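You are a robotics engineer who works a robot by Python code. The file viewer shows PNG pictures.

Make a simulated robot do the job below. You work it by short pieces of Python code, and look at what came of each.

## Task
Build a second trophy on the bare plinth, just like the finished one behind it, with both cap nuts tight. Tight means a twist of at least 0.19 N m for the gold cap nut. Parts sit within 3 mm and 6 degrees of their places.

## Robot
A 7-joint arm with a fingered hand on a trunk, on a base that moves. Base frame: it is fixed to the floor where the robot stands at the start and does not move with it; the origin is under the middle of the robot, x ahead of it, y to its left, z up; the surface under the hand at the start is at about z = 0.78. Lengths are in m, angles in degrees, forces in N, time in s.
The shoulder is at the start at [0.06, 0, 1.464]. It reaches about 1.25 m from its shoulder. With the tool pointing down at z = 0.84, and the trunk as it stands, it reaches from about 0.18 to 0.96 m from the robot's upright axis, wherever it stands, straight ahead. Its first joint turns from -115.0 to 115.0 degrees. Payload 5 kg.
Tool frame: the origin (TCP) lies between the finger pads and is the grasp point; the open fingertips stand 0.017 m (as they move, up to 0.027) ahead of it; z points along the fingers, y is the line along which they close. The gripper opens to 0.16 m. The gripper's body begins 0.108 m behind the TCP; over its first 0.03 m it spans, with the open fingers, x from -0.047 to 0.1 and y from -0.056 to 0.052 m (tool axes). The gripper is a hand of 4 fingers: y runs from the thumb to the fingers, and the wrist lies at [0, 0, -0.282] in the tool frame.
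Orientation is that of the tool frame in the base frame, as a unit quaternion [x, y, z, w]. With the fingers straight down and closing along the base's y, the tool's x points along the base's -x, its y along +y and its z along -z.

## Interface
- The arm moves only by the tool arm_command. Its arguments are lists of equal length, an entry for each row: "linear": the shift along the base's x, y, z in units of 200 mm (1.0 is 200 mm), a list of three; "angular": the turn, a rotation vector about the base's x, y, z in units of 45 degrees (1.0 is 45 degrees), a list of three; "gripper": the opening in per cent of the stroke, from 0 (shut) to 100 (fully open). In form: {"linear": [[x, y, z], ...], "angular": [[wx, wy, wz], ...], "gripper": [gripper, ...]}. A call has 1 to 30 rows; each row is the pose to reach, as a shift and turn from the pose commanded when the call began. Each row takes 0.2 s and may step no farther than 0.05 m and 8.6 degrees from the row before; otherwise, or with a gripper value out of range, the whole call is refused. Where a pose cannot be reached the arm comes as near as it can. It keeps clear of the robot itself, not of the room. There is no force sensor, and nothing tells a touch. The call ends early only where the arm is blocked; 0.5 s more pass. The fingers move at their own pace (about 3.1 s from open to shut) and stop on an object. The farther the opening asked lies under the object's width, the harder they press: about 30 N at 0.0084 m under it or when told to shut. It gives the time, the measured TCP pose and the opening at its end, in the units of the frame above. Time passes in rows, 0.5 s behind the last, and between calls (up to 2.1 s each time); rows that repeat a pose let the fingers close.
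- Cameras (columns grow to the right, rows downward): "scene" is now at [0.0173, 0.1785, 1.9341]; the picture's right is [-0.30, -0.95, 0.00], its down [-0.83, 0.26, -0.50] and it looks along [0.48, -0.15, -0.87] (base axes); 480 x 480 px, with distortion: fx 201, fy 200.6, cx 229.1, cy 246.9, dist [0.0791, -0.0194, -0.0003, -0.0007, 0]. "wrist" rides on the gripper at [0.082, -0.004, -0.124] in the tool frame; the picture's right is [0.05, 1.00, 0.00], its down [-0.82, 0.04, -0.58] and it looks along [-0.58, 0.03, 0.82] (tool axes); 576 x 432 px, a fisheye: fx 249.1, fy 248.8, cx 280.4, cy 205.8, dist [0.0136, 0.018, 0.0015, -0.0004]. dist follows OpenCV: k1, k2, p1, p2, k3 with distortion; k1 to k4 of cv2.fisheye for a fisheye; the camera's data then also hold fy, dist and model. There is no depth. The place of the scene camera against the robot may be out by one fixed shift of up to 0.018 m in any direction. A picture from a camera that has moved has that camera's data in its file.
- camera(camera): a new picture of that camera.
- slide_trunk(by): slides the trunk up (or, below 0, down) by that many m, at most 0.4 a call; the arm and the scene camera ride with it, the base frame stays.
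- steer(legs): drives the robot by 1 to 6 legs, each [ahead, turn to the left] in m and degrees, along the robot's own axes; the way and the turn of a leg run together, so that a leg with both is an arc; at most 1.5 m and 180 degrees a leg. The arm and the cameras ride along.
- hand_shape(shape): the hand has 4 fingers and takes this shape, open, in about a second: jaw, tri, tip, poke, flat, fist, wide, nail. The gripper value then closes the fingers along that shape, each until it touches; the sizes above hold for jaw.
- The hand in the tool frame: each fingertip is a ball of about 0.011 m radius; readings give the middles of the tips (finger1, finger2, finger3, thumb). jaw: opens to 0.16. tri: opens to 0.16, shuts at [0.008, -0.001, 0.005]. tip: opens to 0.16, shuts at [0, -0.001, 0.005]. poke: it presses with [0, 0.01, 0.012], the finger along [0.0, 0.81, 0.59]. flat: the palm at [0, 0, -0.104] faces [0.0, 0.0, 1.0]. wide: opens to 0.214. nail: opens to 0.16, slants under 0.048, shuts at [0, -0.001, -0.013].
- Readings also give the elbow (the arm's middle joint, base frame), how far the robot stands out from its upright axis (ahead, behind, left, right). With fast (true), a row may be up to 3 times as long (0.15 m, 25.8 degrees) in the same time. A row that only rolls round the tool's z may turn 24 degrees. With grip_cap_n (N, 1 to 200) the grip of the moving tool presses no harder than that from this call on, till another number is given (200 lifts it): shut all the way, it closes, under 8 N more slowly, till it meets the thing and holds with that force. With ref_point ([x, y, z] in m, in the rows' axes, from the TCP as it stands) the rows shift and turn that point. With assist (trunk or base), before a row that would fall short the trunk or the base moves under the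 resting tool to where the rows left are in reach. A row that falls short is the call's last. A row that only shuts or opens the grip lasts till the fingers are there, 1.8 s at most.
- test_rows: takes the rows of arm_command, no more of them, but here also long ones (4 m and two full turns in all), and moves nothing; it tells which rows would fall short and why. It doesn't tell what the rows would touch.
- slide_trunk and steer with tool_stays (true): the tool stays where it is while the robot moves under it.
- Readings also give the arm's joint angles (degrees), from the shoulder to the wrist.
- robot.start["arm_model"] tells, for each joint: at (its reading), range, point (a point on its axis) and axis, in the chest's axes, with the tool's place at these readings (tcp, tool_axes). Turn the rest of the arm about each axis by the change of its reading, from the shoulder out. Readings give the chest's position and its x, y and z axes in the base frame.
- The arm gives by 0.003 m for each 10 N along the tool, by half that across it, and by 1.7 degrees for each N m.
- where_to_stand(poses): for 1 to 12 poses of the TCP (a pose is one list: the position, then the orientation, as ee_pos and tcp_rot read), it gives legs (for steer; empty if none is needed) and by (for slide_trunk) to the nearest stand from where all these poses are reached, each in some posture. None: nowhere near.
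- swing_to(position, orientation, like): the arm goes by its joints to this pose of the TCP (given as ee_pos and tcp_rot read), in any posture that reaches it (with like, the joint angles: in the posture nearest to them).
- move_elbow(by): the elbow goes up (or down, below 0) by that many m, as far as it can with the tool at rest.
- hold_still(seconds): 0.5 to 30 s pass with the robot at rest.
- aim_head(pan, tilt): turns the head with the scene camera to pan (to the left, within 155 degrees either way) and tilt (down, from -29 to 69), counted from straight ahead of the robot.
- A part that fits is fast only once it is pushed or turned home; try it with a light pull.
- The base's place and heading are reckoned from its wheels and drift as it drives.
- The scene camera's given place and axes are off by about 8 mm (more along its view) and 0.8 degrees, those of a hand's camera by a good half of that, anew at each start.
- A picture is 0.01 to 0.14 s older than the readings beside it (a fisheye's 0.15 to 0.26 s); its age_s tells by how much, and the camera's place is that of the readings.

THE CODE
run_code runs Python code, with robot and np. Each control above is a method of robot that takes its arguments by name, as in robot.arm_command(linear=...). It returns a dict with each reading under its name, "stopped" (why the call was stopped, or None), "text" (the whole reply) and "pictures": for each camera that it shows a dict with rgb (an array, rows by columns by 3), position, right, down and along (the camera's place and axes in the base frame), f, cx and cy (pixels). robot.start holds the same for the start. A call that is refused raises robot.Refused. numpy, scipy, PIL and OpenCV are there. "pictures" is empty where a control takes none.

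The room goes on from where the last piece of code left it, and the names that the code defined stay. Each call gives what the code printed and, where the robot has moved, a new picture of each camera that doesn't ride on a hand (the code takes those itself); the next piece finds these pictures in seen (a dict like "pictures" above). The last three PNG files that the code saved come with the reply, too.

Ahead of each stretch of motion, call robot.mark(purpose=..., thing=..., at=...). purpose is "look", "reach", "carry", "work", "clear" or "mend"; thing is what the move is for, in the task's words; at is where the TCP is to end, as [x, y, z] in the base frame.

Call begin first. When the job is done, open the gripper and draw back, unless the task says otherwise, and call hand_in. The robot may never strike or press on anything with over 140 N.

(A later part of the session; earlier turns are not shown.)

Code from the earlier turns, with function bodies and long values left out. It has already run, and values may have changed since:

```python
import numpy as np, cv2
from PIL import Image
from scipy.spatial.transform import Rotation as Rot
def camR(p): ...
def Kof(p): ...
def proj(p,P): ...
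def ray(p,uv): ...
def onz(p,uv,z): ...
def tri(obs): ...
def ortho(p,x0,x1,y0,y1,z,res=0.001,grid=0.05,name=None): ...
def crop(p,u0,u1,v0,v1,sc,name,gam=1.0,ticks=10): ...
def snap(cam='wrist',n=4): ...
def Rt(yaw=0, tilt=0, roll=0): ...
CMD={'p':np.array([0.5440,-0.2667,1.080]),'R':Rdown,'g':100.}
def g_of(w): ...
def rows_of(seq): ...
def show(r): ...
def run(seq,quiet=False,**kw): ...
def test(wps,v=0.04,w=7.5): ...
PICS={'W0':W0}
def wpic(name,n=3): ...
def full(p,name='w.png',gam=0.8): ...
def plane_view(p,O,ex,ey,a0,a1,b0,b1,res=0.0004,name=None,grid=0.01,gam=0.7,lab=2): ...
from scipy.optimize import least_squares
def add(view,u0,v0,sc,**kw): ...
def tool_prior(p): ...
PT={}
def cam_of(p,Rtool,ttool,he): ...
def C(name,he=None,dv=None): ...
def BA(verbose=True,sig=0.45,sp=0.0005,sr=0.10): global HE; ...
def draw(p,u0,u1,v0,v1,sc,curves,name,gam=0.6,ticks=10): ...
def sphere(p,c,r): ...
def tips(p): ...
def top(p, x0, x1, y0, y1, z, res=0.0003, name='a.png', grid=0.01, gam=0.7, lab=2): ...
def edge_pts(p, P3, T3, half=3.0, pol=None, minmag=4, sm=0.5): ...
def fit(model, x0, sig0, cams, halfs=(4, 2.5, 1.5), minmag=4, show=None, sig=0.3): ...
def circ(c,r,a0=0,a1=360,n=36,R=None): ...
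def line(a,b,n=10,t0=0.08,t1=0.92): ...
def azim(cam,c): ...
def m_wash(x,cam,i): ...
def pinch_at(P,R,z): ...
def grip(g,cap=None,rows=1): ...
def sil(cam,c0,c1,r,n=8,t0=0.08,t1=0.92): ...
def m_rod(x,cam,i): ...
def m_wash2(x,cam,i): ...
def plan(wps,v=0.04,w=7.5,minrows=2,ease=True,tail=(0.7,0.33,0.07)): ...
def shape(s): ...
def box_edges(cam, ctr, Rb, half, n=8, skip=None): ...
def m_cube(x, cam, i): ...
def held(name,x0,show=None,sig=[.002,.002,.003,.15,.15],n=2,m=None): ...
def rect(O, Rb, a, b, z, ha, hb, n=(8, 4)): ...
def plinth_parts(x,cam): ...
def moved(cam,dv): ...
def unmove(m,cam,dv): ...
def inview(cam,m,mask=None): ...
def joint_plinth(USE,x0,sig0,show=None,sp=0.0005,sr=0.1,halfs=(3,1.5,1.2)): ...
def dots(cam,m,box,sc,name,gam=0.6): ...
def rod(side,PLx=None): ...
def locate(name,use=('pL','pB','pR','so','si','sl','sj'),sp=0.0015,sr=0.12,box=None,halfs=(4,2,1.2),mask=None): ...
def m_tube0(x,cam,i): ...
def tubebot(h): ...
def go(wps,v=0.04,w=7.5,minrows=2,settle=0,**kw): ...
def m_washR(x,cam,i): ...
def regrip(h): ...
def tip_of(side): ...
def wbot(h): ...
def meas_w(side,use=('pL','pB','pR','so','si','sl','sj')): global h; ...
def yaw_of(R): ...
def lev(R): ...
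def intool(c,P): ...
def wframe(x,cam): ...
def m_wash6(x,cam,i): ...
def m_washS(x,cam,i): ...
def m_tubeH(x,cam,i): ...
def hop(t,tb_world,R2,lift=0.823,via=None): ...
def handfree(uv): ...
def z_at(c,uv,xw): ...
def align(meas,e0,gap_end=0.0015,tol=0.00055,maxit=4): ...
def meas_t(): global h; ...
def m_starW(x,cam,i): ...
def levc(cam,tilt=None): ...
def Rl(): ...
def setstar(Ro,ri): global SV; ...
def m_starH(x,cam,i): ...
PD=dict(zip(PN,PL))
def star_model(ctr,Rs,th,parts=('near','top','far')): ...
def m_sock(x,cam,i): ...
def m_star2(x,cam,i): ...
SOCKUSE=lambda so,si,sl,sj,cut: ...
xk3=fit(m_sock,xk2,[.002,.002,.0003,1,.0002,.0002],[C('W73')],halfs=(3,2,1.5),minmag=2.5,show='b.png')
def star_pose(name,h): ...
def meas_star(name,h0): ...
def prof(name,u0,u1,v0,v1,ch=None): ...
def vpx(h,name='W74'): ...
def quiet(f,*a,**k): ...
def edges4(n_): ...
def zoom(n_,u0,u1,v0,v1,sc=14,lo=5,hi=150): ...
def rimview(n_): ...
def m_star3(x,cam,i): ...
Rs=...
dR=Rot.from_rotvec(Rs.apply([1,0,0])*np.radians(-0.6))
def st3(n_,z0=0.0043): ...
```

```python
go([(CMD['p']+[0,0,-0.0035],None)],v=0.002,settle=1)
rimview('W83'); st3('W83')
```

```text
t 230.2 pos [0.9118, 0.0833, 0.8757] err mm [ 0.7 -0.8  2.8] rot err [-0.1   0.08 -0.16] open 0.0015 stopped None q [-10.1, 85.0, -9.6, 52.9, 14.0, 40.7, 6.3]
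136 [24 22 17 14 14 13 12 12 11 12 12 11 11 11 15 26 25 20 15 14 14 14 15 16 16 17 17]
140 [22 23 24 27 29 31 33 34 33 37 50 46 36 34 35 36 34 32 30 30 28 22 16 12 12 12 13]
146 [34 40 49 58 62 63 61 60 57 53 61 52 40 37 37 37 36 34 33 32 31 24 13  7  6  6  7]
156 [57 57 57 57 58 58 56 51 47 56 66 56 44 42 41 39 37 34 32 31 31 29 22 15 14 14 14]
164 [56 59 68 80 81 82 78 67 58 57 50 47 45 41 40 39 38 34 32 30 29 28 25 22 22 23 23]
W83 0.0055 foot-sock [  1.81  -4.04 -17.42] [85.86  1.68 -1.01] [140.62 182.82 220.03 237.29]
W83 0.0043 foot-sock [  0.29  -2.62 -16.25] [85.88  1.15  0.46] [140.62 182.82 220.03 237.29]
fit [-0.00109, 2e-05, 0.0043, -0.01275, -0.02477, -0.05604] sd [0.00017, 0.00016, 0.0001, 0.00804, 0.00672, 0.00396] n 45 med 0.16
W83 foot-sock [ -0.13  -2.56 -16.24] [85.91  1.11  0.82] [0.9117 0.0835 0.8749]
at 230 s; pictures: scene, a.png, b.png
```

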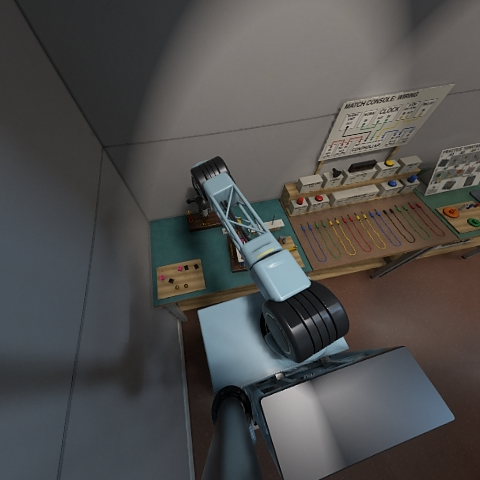

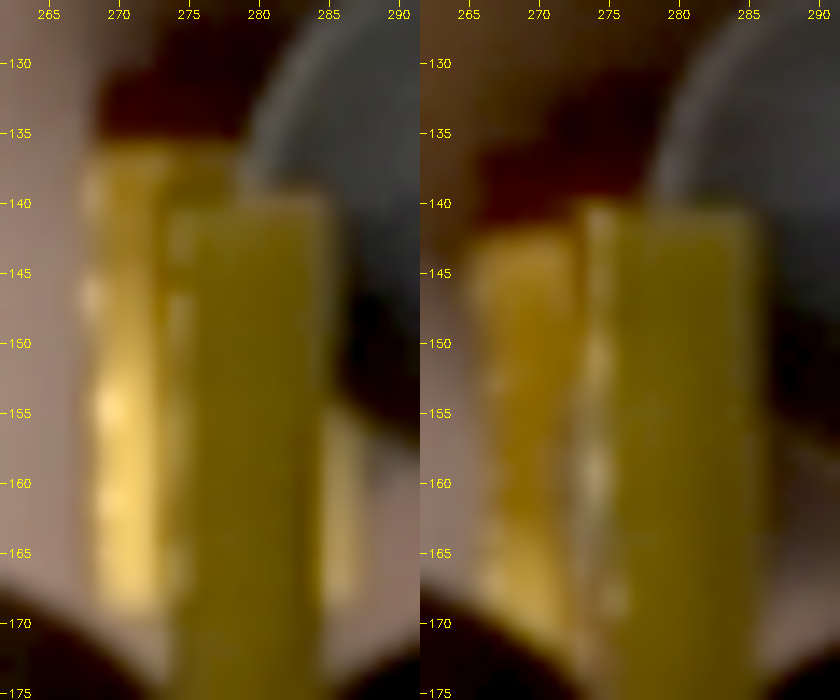

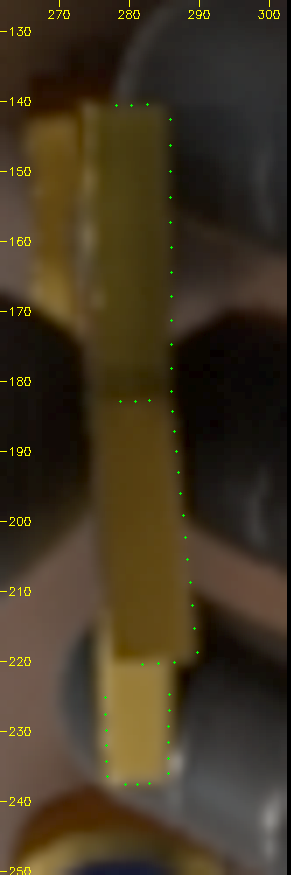

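```python
full(PICS['W2'])
print({k:np.round(v,4).tolist() for k,v in PT.items()})
```

```text
{'lt_fr': [0.429, 0.2096, 0.7906], 'lt_sfr': [0.4364, 0.2166, 0.7909], 'lt_sbr': [0.6286, 0.2031, 0.7909], 'wa1': [0.5024, 0.2596, 0.801], 'bk1': [0.5512, 0.2443, 0.814], 'bk2': [0.5933, 0.2836, 0.8139], 'pk1': [0.5972, 0.3321, 0.814], 'red': [0.6024, 0.2343, 0.8667], 'lt_fl': [0.4477, 0.4874, 0.7906], 'lt_sfl': [0.4552, 0.4798, 0.7908], 'wa4': [0.4849, 0.4411, 0.8009], 'bk3': [0.5338, 0.3945, 0.814], 'pk2': [0.5691, 0.4424, 0.8139], 'wa2': [0.5379, 0.3316, 0.8009], 'wa3': [0.5847, 0.3841, 0.8009], 'blue': [0.6172, 0.4395, 0.8667], 'sp_bf': [0.4809, 0.0272, 0.8217], 'sp_bb': [0.4614, -0.0863, 0.8218], 'st_t': [0.5964, -0.0547, 0.9073], 'st_r': [0.5655, -0.0473, 0.8859], 'st_l': [0.6271, -0.0586, 0.8841], 'st_lr': [0.5781, -0.0534, 0.8476], 'st_ll': [0.6161, -0.0593, 0.8477], 'dk_hl': [0.7427, -0.1901, 0.8146], 'sp_rf': [0.7336, -0.0142, 0.8218], 'sd_bf': [0.4776, -0.0063, 0.9267], 'sd_rf': [0.7235, -0.0455, 0.9267], 'dk_bl': [0.7735, -0.1709, 0.8146], 'rt_fl': [0.4042, -0.1499, 0.7906], 'sd_bb': [0.4673, -0.0655, 0.9266], 'rt_fr': [0.3845, -0.4154, 0.7906], 'rt_br': [0.6201, -0.4323, 0.7906], 'dk_fr': [0.6965, -0.418, 0.8146], 'dk_hr': [0.7273, -0.3996, 0.8146], 'dk_rod0': [0.7313, -0.339, 0.8164], 'dk_rod1': [0.7313, -0.339, 0.9182], 'base_peg': [0.49, -0.2357, 0.8372], 'or_peg': [0.6013, -0.2032, 0.9036], 'ye_peg': [0.5013, -0.3923, 0.8668], 'rt_sfl': [0.4094, -0.1566, 0.7908], 'dk_br': [0.7553, -0.4221, 0.8146], 'dk_fl': [0.7132, -0.167, 0.8146], 'rodR0': [0.9044, -0.0192, 0.8249], 'rodR1': [0.9044, -0.0193, 0.9363], 'pl_fl': [0.8585, 0.2192, 0.8218], 'pl_bl': [0.9768, 0.211, 0.8217], 'pl_fr': [0.8405, -0.038, 0.8217], 'rodL0': [0.9205, 0.1907, 0.8248], 'rodL1': [0.9205, 0.1908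, 0.9363], 'pl_br': [0.9562, -0.0467, 0.8218], 'so_br': [0.9202, 0.0695, 0.8356], 'so_fr': [0.9047, 0.0703, 0.8356], 'so_fl': [0.9059, 0.1005, 0.8356], 'so_bl': [0.9225, 0.1, 0.8356], 'sl_bl': [0.8737, 0.1376, 0.8287], 'sl_fl': [0.8616, 0.1383, 0.8287], 'sl_br': [0.8665, 0.0383, 0.8287], 'sl_fr': [0.8544, 0.04, 0.8287], 's2_t': [0.4194, -0.3671, 0.8671], 's2_r': [0.417, -0.393, 0.8577], 's2_i': [0.42, -0.3522, 0.8599], 'np_r': [0.4265, -0.2621, 0.821], 'np_l': [0.4324, -0.1721, 0.821]}
at 230 s; pictures: w.png
```

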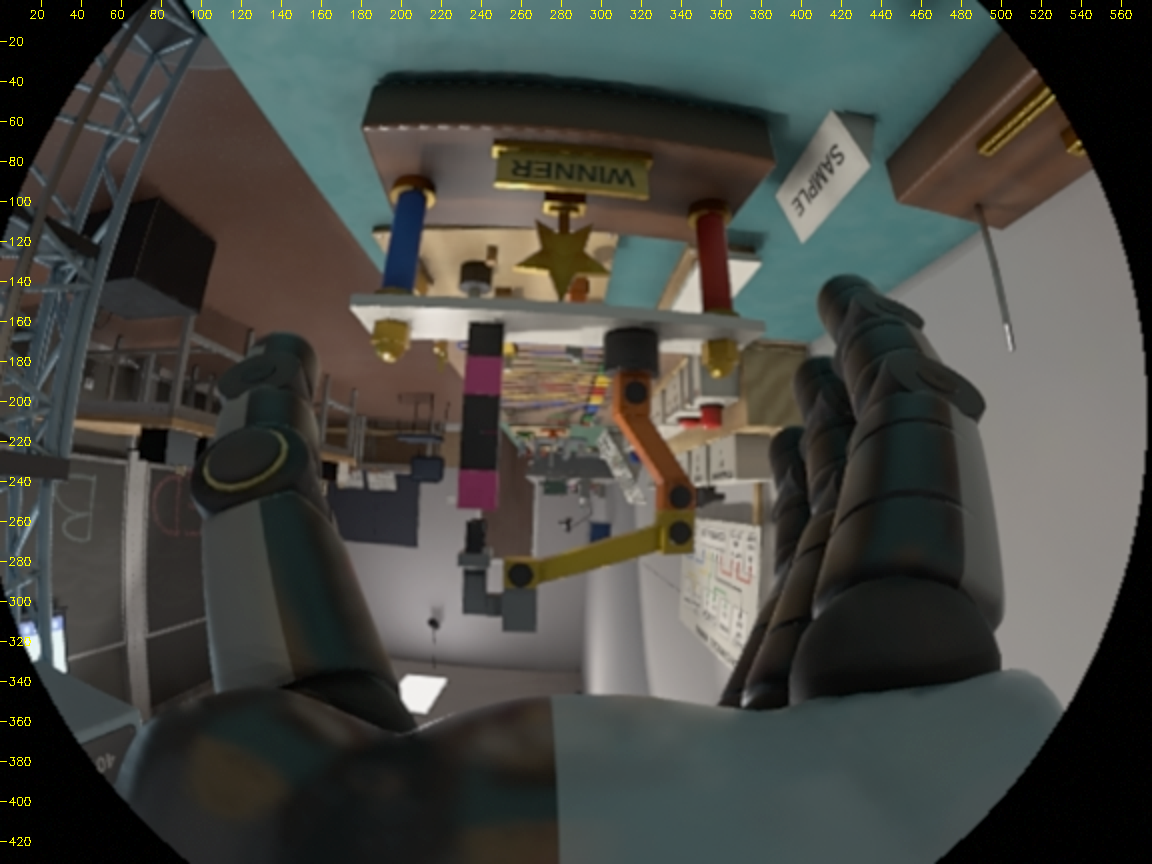

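```python
def tool_plane(name,xt,y0=-0.11,y1=0.12,z0=-0.12,z1=0.03,res=0.00025):
    cam=C(name); ys=np.arange(y0,y1,res); zs=np.arange(z0,z1,res); Y,Z=np.meshgrid(ys,zs)
    P=cam['ttool']+cam['Rtool'].apply(np.c_[np.full(Y.size,xt),Y.ravel(),Z.ravel()]); uv=proj(cam,P).astype(np.float32)
    im=cv2.remap(cam['rgb'],uv[:,0].reshape(Y.shape),uv[:,1].reshape(Y.shape),cv2.INTER_CUBIC); im=np.ascontiguousarray((255*(im/255.)**0.55).astype(np.uint8))
    for y in np.arange(np.ceil(y0*100)/100,y1,0.01):
        c=int((y-y0)/res); cv2.line(im,(c,0),(c,im.shape[0]),(255,255,0) if round(y*100)%5==0 else (90,160,90),1); cv2.putText(im,'%d'%round(y*1000),(c+2,12),0,0.35,(255,255,0),1)
    for z in np.arange(np.ceil(z0*100)/100,z1,0.01):
        r=int((z-z0)/res); cv2.line(im,(0,r),(im.shape[1],r),(255,255,0) if round(z*100)%5==0 else (90,160,90),1); cv2.putText(im,'%d'%round(z*1000),(2,r-2),0,0.35,(255,255,0),1)
    return im
Image.fromarray(tool_plane('W73',0.034)).save('a.png'); Image.fromarray(tool_plane('W73',0.004)).save('b.png')
```

```text
at 230 s; pictures: a.png, b.png
```

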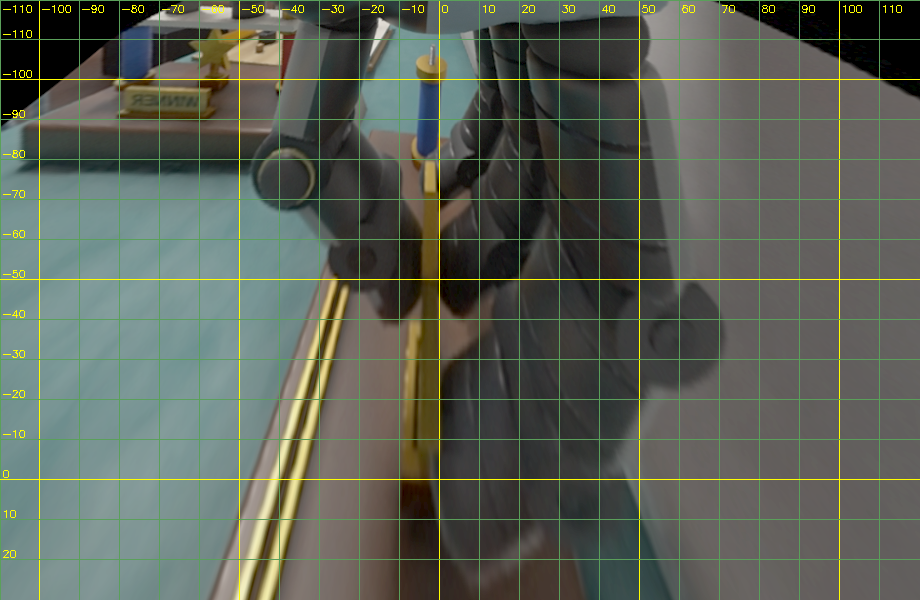

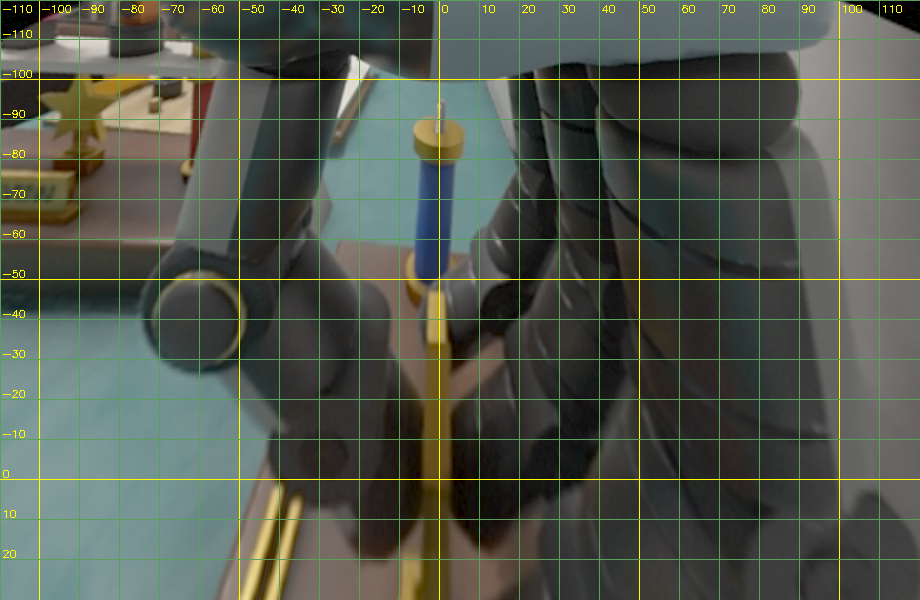

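```python
print([k for k in PICS])
Image.fromarray(np.hstack([crop(PICS[n_],0,576,0,432,1,None,0.7,ticks=50) for n_ in ('W67','W68')])).save('a.png')
for n_ in ('W67','W68','W0','W1'):
    print(n_,proj(C(n_),np.array([PT['np_l'],PT['np_r']])).round(1),C(n_)['position'])
```

```text
['W0', 'W1', 'W2', 'W3', 'W4', 'W5', 'W6', 'W7', 'W8', 'W9', 'W10', 'W11', 'W12', 'W13', 'W14', 'W15', 'W16', 'W17', 'W18', 'W19', 'W20', 'W21', 'W22', 'W23', 'W24', 'W25', 'W26', 'W27', 'W28', 'W29', 'W30', 'W31', 'W32', 'W33', 'W34', 'W35', 'W36', 'W37', 'W38', 'W39', 'W40', 'W41', 'W41b', 'W42', 'W43', 'W44', 'W45', 'W46', 'W47', 'tmp', 'hop', 'W48', 'al', 'W49', 'W50', 'W51', 'W52', 'W53', 'W54', 'W55', 'W56', 'W57', 'W58', 'W59', 'W60', 'W61', 'W62', 'W63', 'W64', 'W65', 'W66', 'W67', 'W68', 'W69', 'W70', 'W71', 'W72', 'W73', 'W74', 'W75', 'W76', 'W77', 'W78', 'W79', 'W80', 'W81', 'W82', 'W83']
W67 [[289.1 -26.4]
 [284.6  59.6]] [ 0.4207 -0.2507  1.0895]
W68 [[ 289.9 -126.9]
 [ 283.3   12. ]] [ 0.412  -0.2834  0.9761]
W0 [[347.   35.3]
 [285.7  25.1]] [ 0.4638 -0.2713  1.21  ]
W1 [[195.7 140.4]
 [191.3 173.8]] [0.5709 0.0576 1.3392]
at 230 s; pictures: a.png
```

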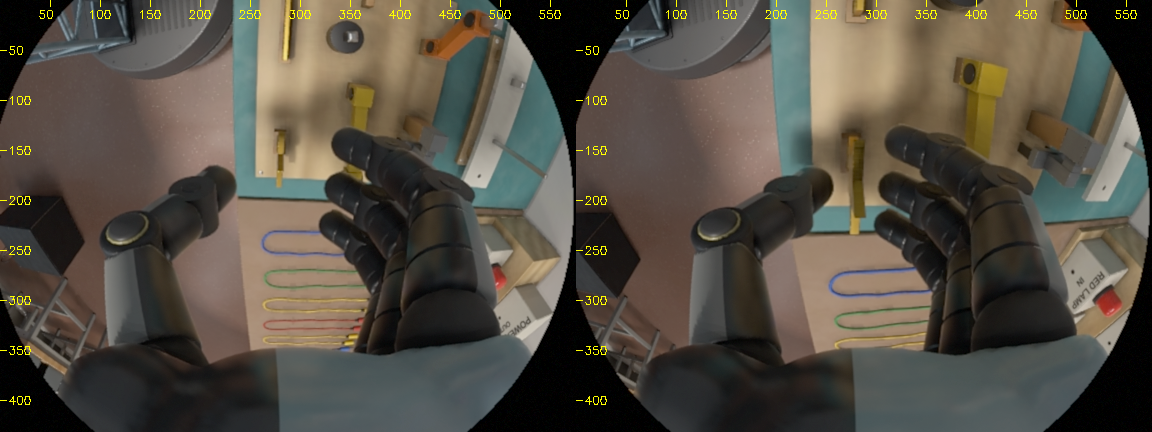

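```python
Image.fromarray(crop(PICS['W0'],260,380,0,110,8,None,0.7)).save('a.png')
Image.fromarray(np.hstack([crop(PICS['W67'],260,380,0,80,6,None,0.7),crop(PICS['W68'],250,330,0,80,6,None,0.7)])).save('b.png')
Image.fromarray(crop(PICS['W2'],230,345,60,160,9,None,0.6)).save('c.png')
```

```text
at 230 s; pictures: a.png, b.png, c.png
```

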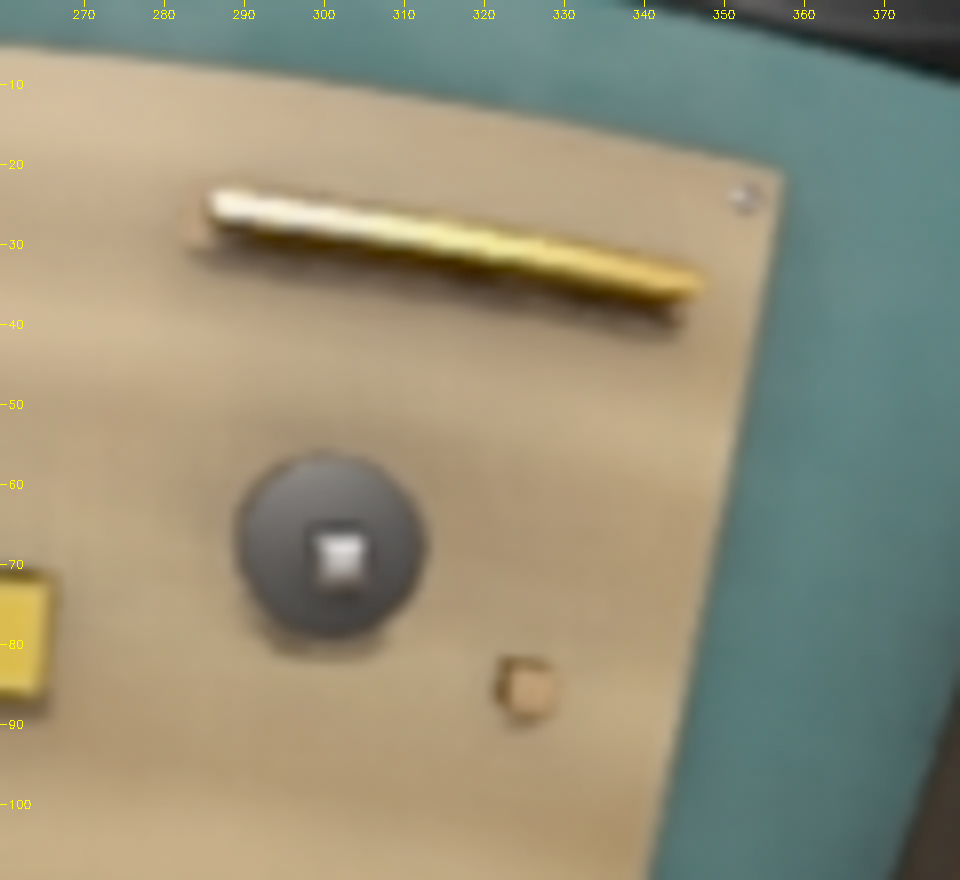

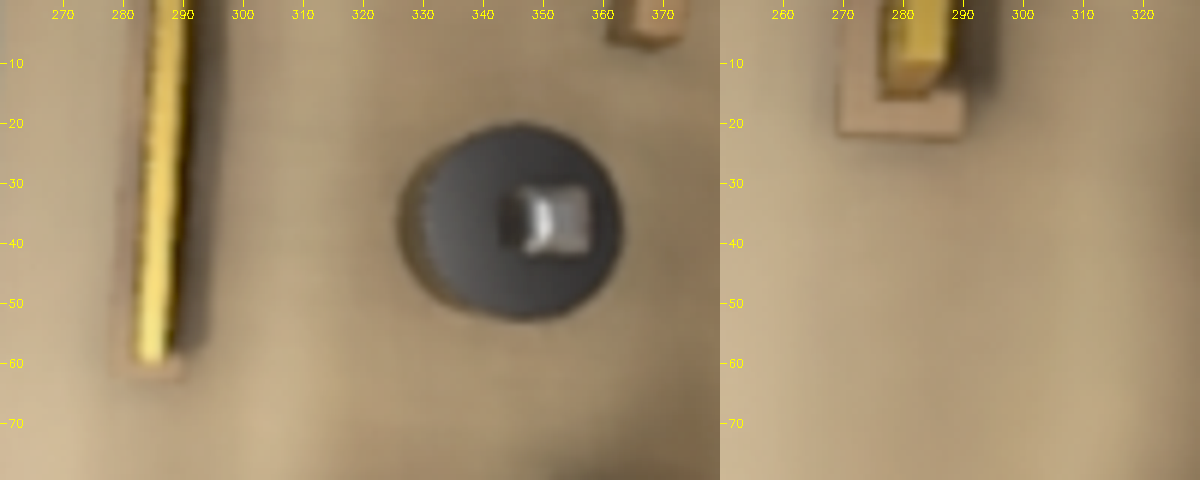

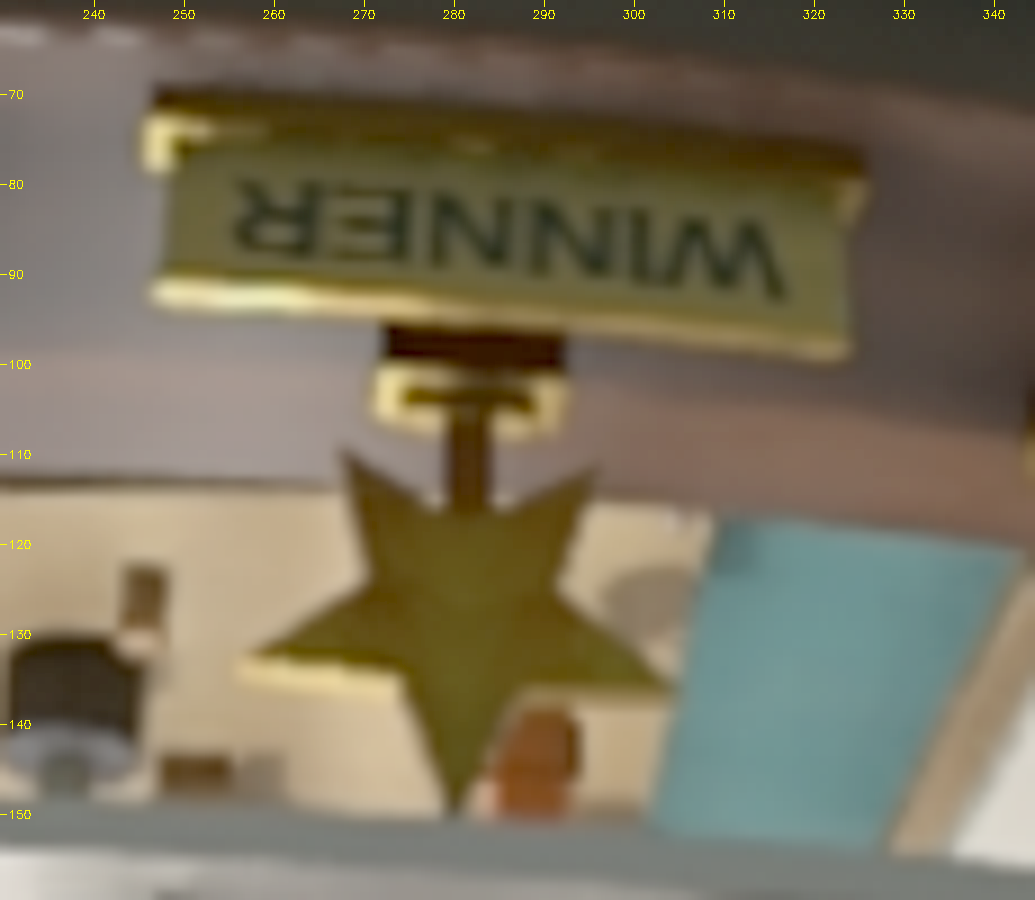

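```python
robot.mark(purpose='clear',thing='star',at=[0.908,0.08,0.97])
grip(17,10)
p0=CMD['p'].copy()
go([(p0+[0,0,0.06],None),([0.908,0.08,0.97],Rt(-95,0,-4))],v=0.03,settle=0)
wpic('W84',2)
NPc=(PT['np_l']+PT['np_r'])/2; print(NPc)
robot.mark(purpose='reach',thing='name plate',at=[float(NPc[0]),float(NPc[1]),0.89])
go([([0.885,-0.03,1.02],None),([0.80,-0.24,1.02],None),([0.60,-0.28,1.0],None),([0.45,-0.225,0.95],None),([NPc[0],NPc[1],0.89],Rt(-93.8,0,-4),14)],v=0.045,settle=2)
wpic('W85',4)
Image.fromarray(np.hstack([crop(PICS[n_],0,576,0,432,1,None,0.7,ticks=50) for n_ in ('W84','W85')])).save('a.png')
Image.fromarray(crop(PICS['W85'],230,380,20,200,5,None,0.7)).save('b.png')
```

```text
t 231.6 pos [0.9109, 0.0841, 0.8738] err mm [-0.2 -0.   0.9] rot err [-0.09  0.24 -0.16] open 0.0271 stopped None q [-10.1, 85.2, -9.6, 52.7, 14.0, 40.6, 6.3]
[[0.0299, 0.0239, 0.0055], [0.0006, 0.0232, 0.0064], [-0.0308, 0.024, 0.0057], [-0.0006, -0.0259, 0.0042]]
t 233.1 pos [0.9058, 0.0798, 0.9693] err mm [-2.2 -0.2 -0.7] rot err [-0.14  0.11 -0.03] open 0.0273 stopped None q [-10.6, 74.0, -9.3, 64.3, 12.6, 38.8, 3.8]
[ 0.4294 -0.2171  0.821 ]
t 237.8 pos [0.4278, -0.2186, 0.8905] err mm [-1.6 -1.5  0.5] rot err [ 0.13 -0.22 -0.25] open 0.0214 stopped None q [36.3, 65.8, 4.0, 127.4, 4.8, -16.7, -35.3]
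at 238 s; pictures: scene, a.png, b.png
```

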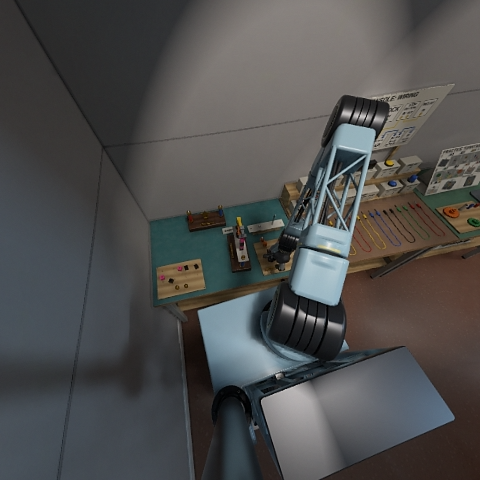

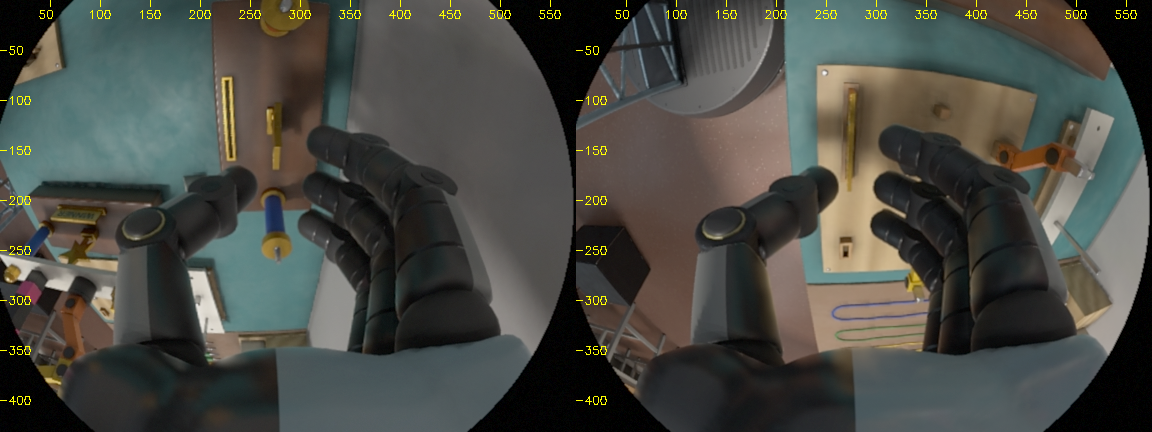

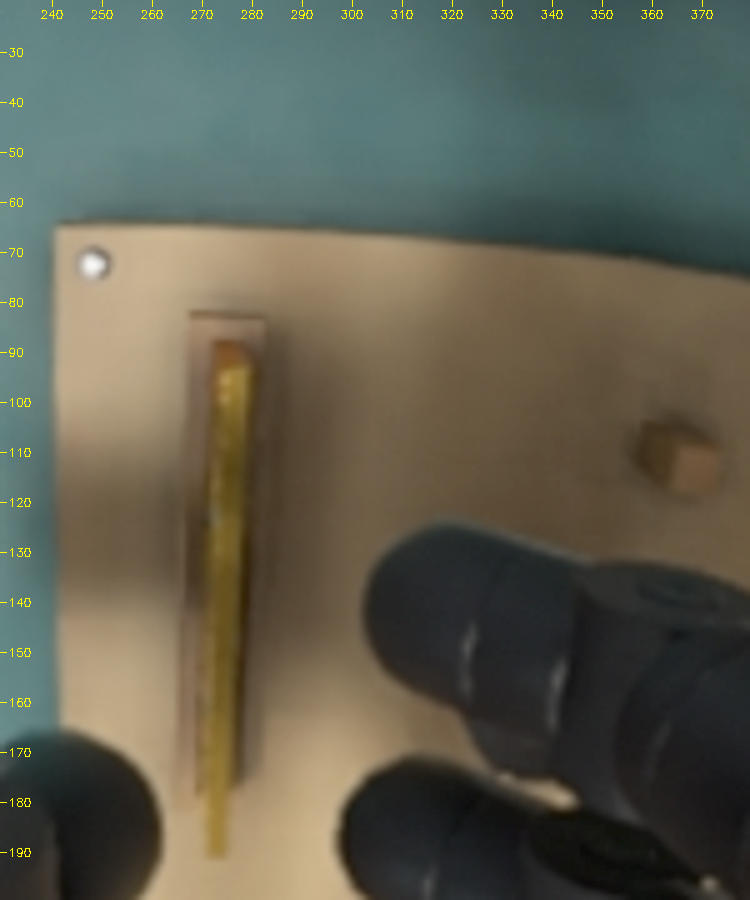

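```python
def m_np(x,cam,i):
    # x: top centre xyz, yaw, half length, half thickness
    m=rect(np.array([x[0],x[1],0]),Rot.from_euler('z',x[3],degrees=True),0,0,x[2],x[5],x[4],(16,2))
    out=[]
    for P,T in m:
        key=(i,len(out)); 
        if key not in KEEP: uv=proj(cam,P); KEEP[key]=(uv[:,1]>3)
        out.append((P[KEEP[key]],T[KEEP[key]]))
    return out
KEEP={}
xn=fit(m_np,[NPc[0],NPc[1],0.821,-3.8,0.045,0.0018],[.003,.003,.0003,2,.002,.0005],[C('W85')],halfs=(3,2,1.2),minmag=2.5,show='a.png')
KEEP={}
xn2=fit(m_np,xn,[.003,.003,.003,2,.002,.0005],[C('W85'),C('W67'),C('W68')],halfs=(3,2,1.2),minmag=2.5,show='b.png')
for P_ in ((276.8,92.5),(273,191)): print(onz(C('W85'),P_,0.821) if True else None)
print(PD)
def m_slot(x,cam,i):
    O=np.array([x[0],x[1],0]); Rb=Rot.from_euler('z',x[3],degrees=True)
    return rect(O,Rb,0,0,x[2],x[4],x[5],(14,3))+rect(O,Rb,0,0,x[2],x[6],x[7],(14,1))
xsl=fit(m_slot,[0.861,0.088,0.8303,-4.2,PD['sla'],PD['slb'],PD['sja'],PD['sjb']],[.003,.003,.0003,2,.001,.002,.001,.002],[C('W84')],halfs=(4,2,1.2),show='c.png')
```

```text
fit [0.42943, -0.21902, 0.82101, -3.94959, 0.04582, 0.00181] sd [0.0001, 0.00032, 0.0003, 0.2993, 0.0003, 0.0001] n 32 med 0.14
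fit [0.4295, -0.21915, 0.82074, -3.84245, 0.04588, 0.00191] sd [8e-05, 0.00027, 0.00066, 0.24664, 0.00025, 8e-05] n 59 med 0.15
[[ 0.4323 -0.1727  0.821 ]]
[[ 0.4263 -0.2644  0.821 ]]
{'cx': np.float64(0.9124681984995725), 'cy': np.float64(0.08522088595095606), 'yaw': np.float64(-4.255922714155366), 'zt': np.float64(0.8203379850237209), 'hw': np.float64(0.05828195999000476), 'hl': np.float64(0.13112921939619462), 'rs': np.float64(0.10527419379730925), 'rz': np.float64(0.9353950114792592), 'rr': np.float64(0.0025268664533750268), 'soz': np.float64(0.8378341293529041), 'soa': np.float64(0.007610743515582773), 'sob': np.float64(0.014626180057378405), 'sia': np.float64(0.0030525685936265787), 'sib': np.float64(0.010367978199810718), 'slx': np.float64(-0.04936324483589169), 'slz': np.float64(0.8307610915026167), 'sla': np.float64(0.0055293572020077), 'slb': np.float64(0.04884840990708363), 'sja': np.float64(0.002109631181708242), 'sjb': np.float64(0.04588094626430651), 'px': np.float64(-0.003061660757552009), 'rr2': np.float64(0.0026792423050532774)}
fit [0.86059, 0.08706, 0.8303, -3.84914, 0.00227, 0.04715, 0.0022, 0.04709] sd [0.0001, 0.00023, 0.0003, 0.23052, 0.00012, 0.00025, 0.00012, 0.00042] n 64 med 0.10
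at 238 s; pictures: a.png, b.png, c.png
```

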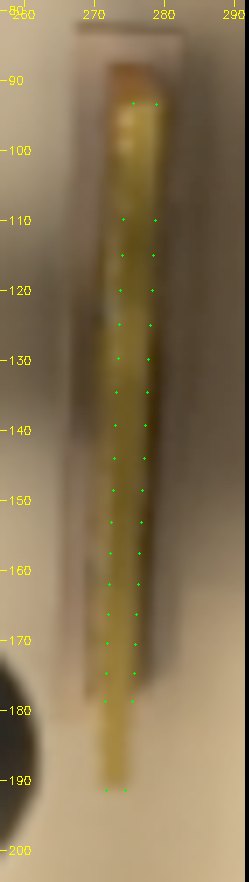

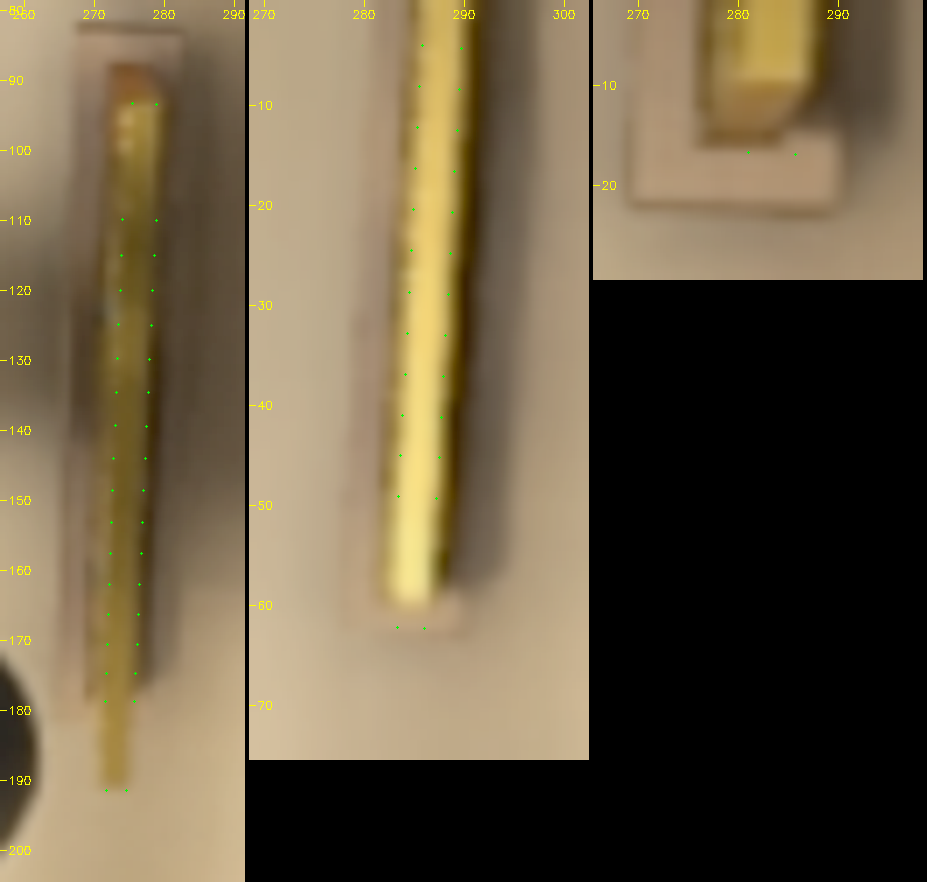

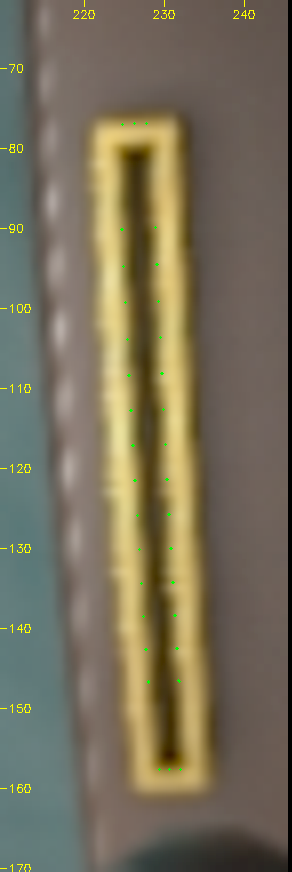

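```python
def tri2(obs):
    cams=[C(n) if isinstance(n,str) else n for n,_ in obs]
    f=lambda P:np.concatenate([proj(c,P[None])[0]-np.array(uv) for c,(n,uv) in zip(cams,obs)])
    s=least_squares(f,np.array(onz(cams[0],obs[0][1],0.83)).ravel()); print(np.round(s.x,4),np.round(s.fun,2)); return s.x
e_=tri2([('W85',(273,191)),('W67',(284.7,59.7)),('W68',(284.3,9.5))])
e_=tri2([('W85',(273,191)),('W68',(284.3,9.5))])
tri2([('W85',(265.3,181.2)),('W68',(269.3,21.8)),('W67',(278,62.5))])
for z_ in (0.821,e_[2]): print(z_,onz(C('W85'),(276.8,92.5),z_),onz(C('W85'),(273,191),z_))
```

```text
[ 0.4264 -0.2614  0.826 ] [ 0.32  0.15  0.02 -0.54 -0.2   0.22]
[ 0.4265 -0.2613  0.826 ] [ 0.33  0.02 -0.19 -0.01]
[ 0.4194 -0.2657  0.7995] [-0.21  0.07  0.24  0.18 -0.18 -0.36]
0.821 [[ 0.4323 -0.1727  0.821 ]] [[ 0.4263 -0.2644  0.821 ]]
0.8259565156597356 [[ 0.432  -0.1718  0.826 ]] [[ 0.4262 -0.2613  0.826 ]]
at 238 s; pictures: none, as the robot has not moved
```

```python
NPt=np.array([0.4291,-0.2166,0.826]); Rg=Rt(-93.75,0,-4)
tg=NPt-[0,0,0.009]-Rg.apply([0,-0.001,0.005]); print(tg)
robot.mark(purpose='reach',thing='name plate',at=tg.tolist())
go([(tg+[0,0,0.02],Rg,11),(tg,Rg,10)],v=[0.03,0.012],settle=1)
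wpic('W86',3)
grip(0,10,rows=2)
wpic('W87',3)
robot.mark(purpose='carry',thing='name plate',at=[0.862,0.088,0.86])
go([(tg+[0,0,0.012],None),(tg+[0,0,0.05],None)],v=[0.006,0.02],settle=1)
wpic('W88',4)
Image.fromarray(np.hstack([crop(PICS[n_],235,325,70,260,4,None,0.6) for n_ in ('W86','W87','W88')])).save('a.png')
```

```text
[ 0.4297 -0.2166  0.8221]
t 239.6 pos [0.4303, -0.2178, 0.8223] err mm [ 0.6 -1.2  0.2] rot err [0.05 0.02 0.02] open 0.016 stopped None q [36.7, 74.3, 4.4, 121.3, 6.7, -19.0, -38.3]
t 241.1 pos [0.4304, -0.2179, 0.822] err mm [ 0.7 -1.3 -0.1] rot err [0.05 0.02 0.02] open 0.0021 stopped None q [36.7, 74.3, 4.4, 121.3, 6.7, -19.1, -38.3]
[[0.0294, 0.0096, 0.0061], [-0.0008, 0.0105, 0.0067], [-0.03, 0.0095, 0.006], [-0.0006, -0.0129, 0.0031]]
t 242.9 pos [0.4291, -0.2176, 0.8701] err mm [-0.6 -1.  -2. ] rot err [0.05 0.02 0.02] open 0.0019 stopped None q [36.4, 68.2, 4.4, 125.8, 6.7, -17.5, -37.6]
at 243 s; pictures: scene, a.png
```

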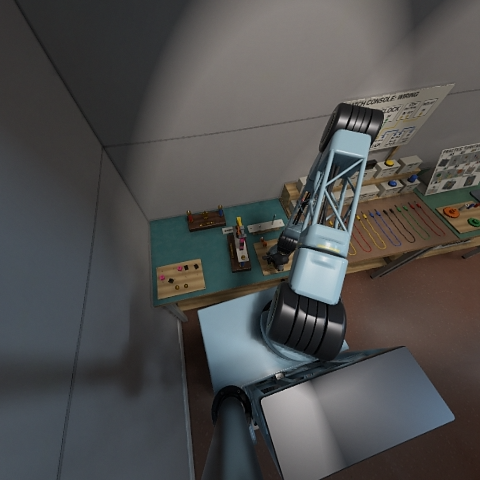

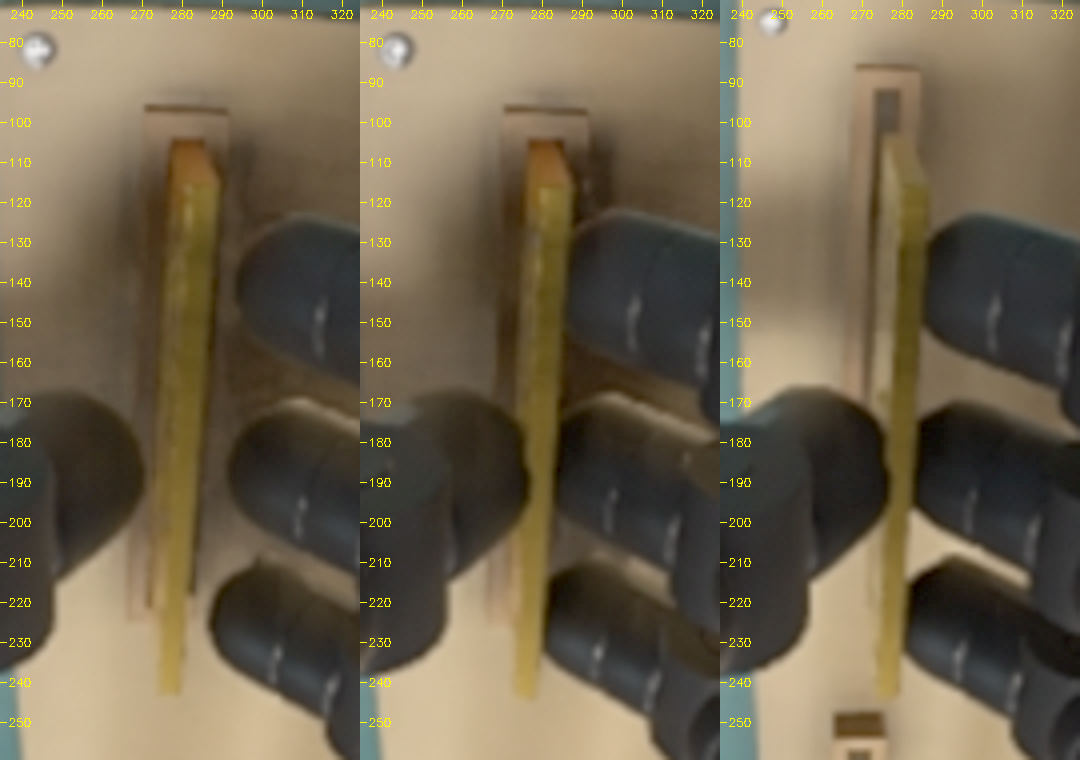

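```python
ROLL=0; TILT=0
NL,NT,NH=0.045,0.0019,0.0345
def np_pose(cam,x):
    R_=cam['Rtool']*Rot.from_rotvec(x[3:6]); return cam['ttool']+cam['Rtool'].apply(x[:3]),R_   # top centre; axes like the tool's
def m_npH(x,cam,i):
    O,R_=np_pose(cam,x); V=lambda a,b,c:O+R_.apply([a*NL,b*NT,c*NH])
    m=[line(V(1,1,0),V(-1,1,0),22,.03,.97),line(V(1,-1,0),V(-1,-1,0),8,.03,.4),line(V(1,-1,0),V(-1,-1,0),5,.85,.98),line(V(1,1,0),V(1,-1,0),3,.3,.7),line(V(-1,1,0),V(-1,-1,0),3,.3,.7),line(V(1,1,1),V(1,-1,1),3,.3,.7),line(V(1,1,0),V(1,1,1),6,.15,.85)]
    if NPB: m+=[line(V(1,-1,1),V(-1,-1,1),8,.03,.45)]
    return m
NPB=True
hn0=np.array([0.001,-0.0012,-0.004,np.radians(4),0,0])
hn=fit(m_npH,hn0,[.003,.002,.001,.08,.03,.03],[C('W88')],halfs=(3,2,1.2),minmag=2.5,show='a.png')
O,R_=np_pose(C('W88'),hn); print(O,R_.as_matrix().round(3))
SLOT=np.array([0.8612,0.0878,0.8303]); Rp=Rt(-94.1,0,-17)
bot=hn[:3]+Rot.from_rotvec(hn[3:]).apply([0,0,NH]); print(bot)
tp=SLOT+[0,0,0.012]-Rp.apply(bot); print(tp)
wps=[([0.45,-0.24,0.96],None),([0.62,-0.29,1.01],None),([0.80,-0.24,1.025],None),([0.875,-0.03,1.025],None),([tp[0]-0.003,tp[1],0.96],Rp),(tp,Rp)]
test([(tp+[0,0,0.1],Rp),(tp-[0,0,0.025],Rp)],v=0.049)
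```

```text
fit [0.00071, -0.00048, -0.0033, 0.07471, -0.0214, -0.0] sd [0.00019, 8e-05, 0.00048, 0.00443, 0.0064, 0.00255] n 54 med 0.16
[ 0.4282 -0.2165  0.8746] [[ 0.066  0.998 -0.007]
 [ 0.998 -0.066 -0.021]
 [-0.022 -0.006 -1.   ]]
[-0.     -0.0031  0.0311]
[0.8551 0.0883 0.8729]
27 every row is in reach
fingertips at the last pose, as now bent (base frame): [[0.868, 0.117, 0.845], [0.866, 0.087, 0.845], [0.864, 0.057, 0.845], [0.843, 0.089, 0.842]]
at 243 s; pictures: scene, a.png
```

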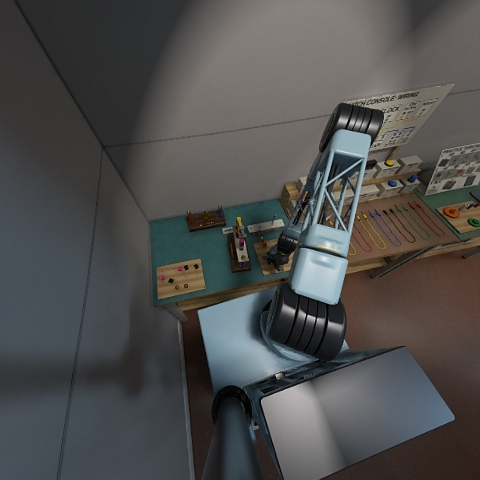

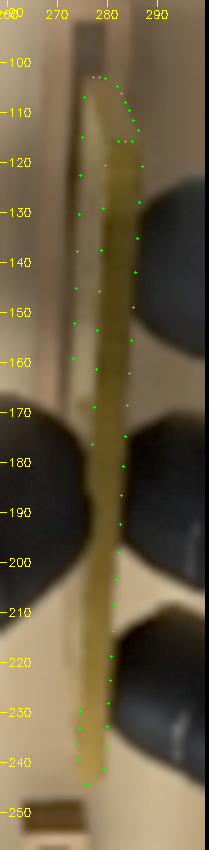

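```python
robot.mark(purpose='carry',thing='name plate',at=[0.858,0.088,0.85])
go(wps,v=[0.04,0.045,0.045,0.045,0.04,0.025],settle=2)
wpic('W89',4)
hn=fit(m_npH,hn,[.002,.002,.0007,.08,.03,.03],[C('W89')],halfs=(3,2,1.2),minmag=2.5,show='a.png')
full(PICS['W89'])
Image.fromarray(crop(PICS['W89'],245,325,70,260,5,None,0.6)).save('b.png')
```

```text
t 248.8 pos [0.8537, 0.0884, 0.8735] err mm [-1.4  0.1  0.6] rot err [-0.06  0.24  0.16] open 0.0012 stopped None q [-11.8, 75.9, -6.3, 80.6, 14.3, 7.5, 1.1]
fit [0.00038, -0.0003, -0.00304, 0.10835, -0.00259, -0.00696] sd [0.00017, 7e-05, 0.00043, 0.00492, 0.00583, 0.00238] n 57 med 0.15
at 249 s; pictures: scene, a.png, w.png, b.png
```

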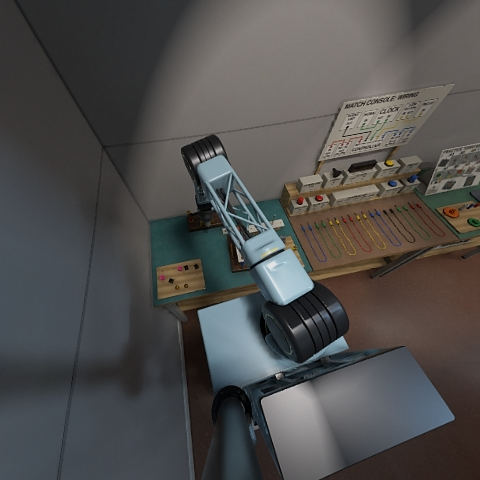

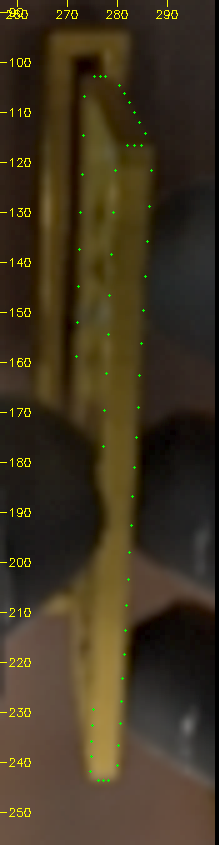

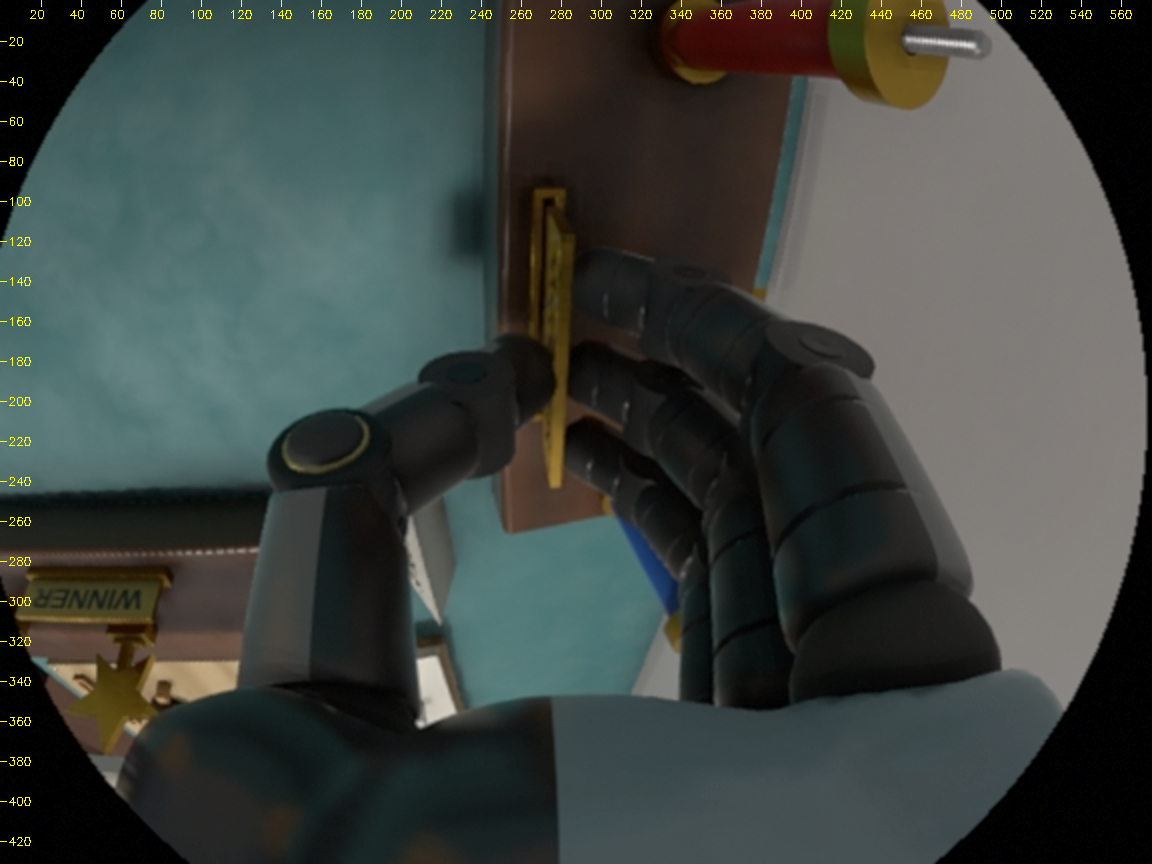

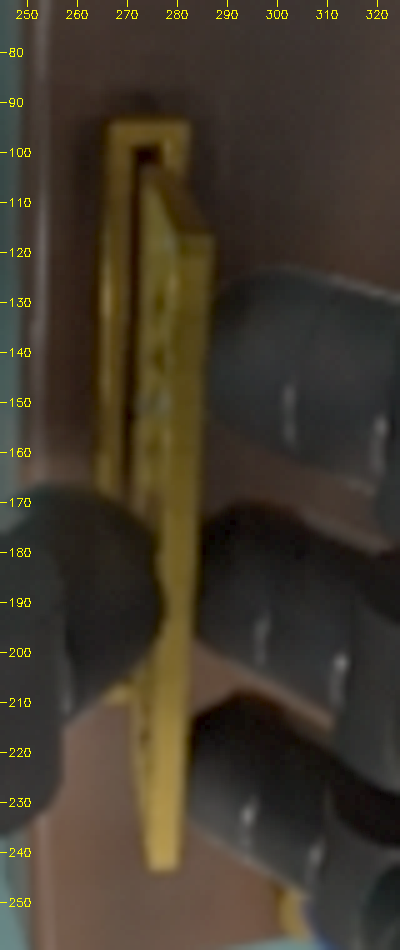

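```python
SA,SB,SJA,SJB=0.0055,0.0493,0.00235,0.0458
def m_slot2(x,cam,i):
    O=np.array([x[0],x[1],x[2]]); Rb=Rot.from_euler('z',x[3],degrees=True); V=lambda a,b:O+Rb.apply([a,b,0]); sa,sb,ja,jb=x[4:8]
    return [line(V(-sa,sb),V(-sa,-sb),14,.02,.55),line(V(-sa,sb),V(sa,sb),4,.15,.85),line(V(sa,sb),V(sa,-sb),3,.015,.06),line(V(-sa,-sb),V(sa,-sb),2,.15,.35),
            line(V(-ja,jb),V(-ja,-jb),12,.02,.55),line(V(-ja,jb),V(ja,jb),2,.3,.7)]+([line(V(ja,jb),V(ja,-jb),1,.012,.013)] if RIN else [])
RIN=True
def np_rel(n_,h_,k_):
    O,R_=np_pose(C(n_),h_); Rb=Rot.from_euler('z',k_[3],degrees=True)
    cs=[Rb.inv().apply(O+R_.apply([a*NL,0,NH])-k_[:3])*1000 for a in (1,-1)]
    up=Rb.inv().apply(R_.apply([0,0,-1])); print('near',np.round(cs[0]-[0,45,0],2),'far',np.round(cs[1]+[0,45,0],2),'lean',np.round(np.degrees(up[:2]),2)); return cs
ks=fit(m_slot2,[*SLOT,-4.1,SA,SB,SJA,SJB],[.003,.003,.0003,1,.0005,.0006,.0004,.0006],[C('W89')],halfs=(4,2,1.2),minmag=2,show='a.png')
cs=np_rel('W89',hn,ks)
```

```text
fit [0.8608, 0.0877, 0.83029, -4.22122, 0.00562, 0.04902, 0.00226, 0.04601] sd [0.00021, 0.00028, 0.0003, 0.28568, 0.00014, 0.00026, 0.00015, 0.00033] n 37 med 0.12
near [-1.67  0.35 10.95] far [-0.71  0.35 11.33] lean [-10.58   0.12]
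at 249 s; pictures: a.png
```

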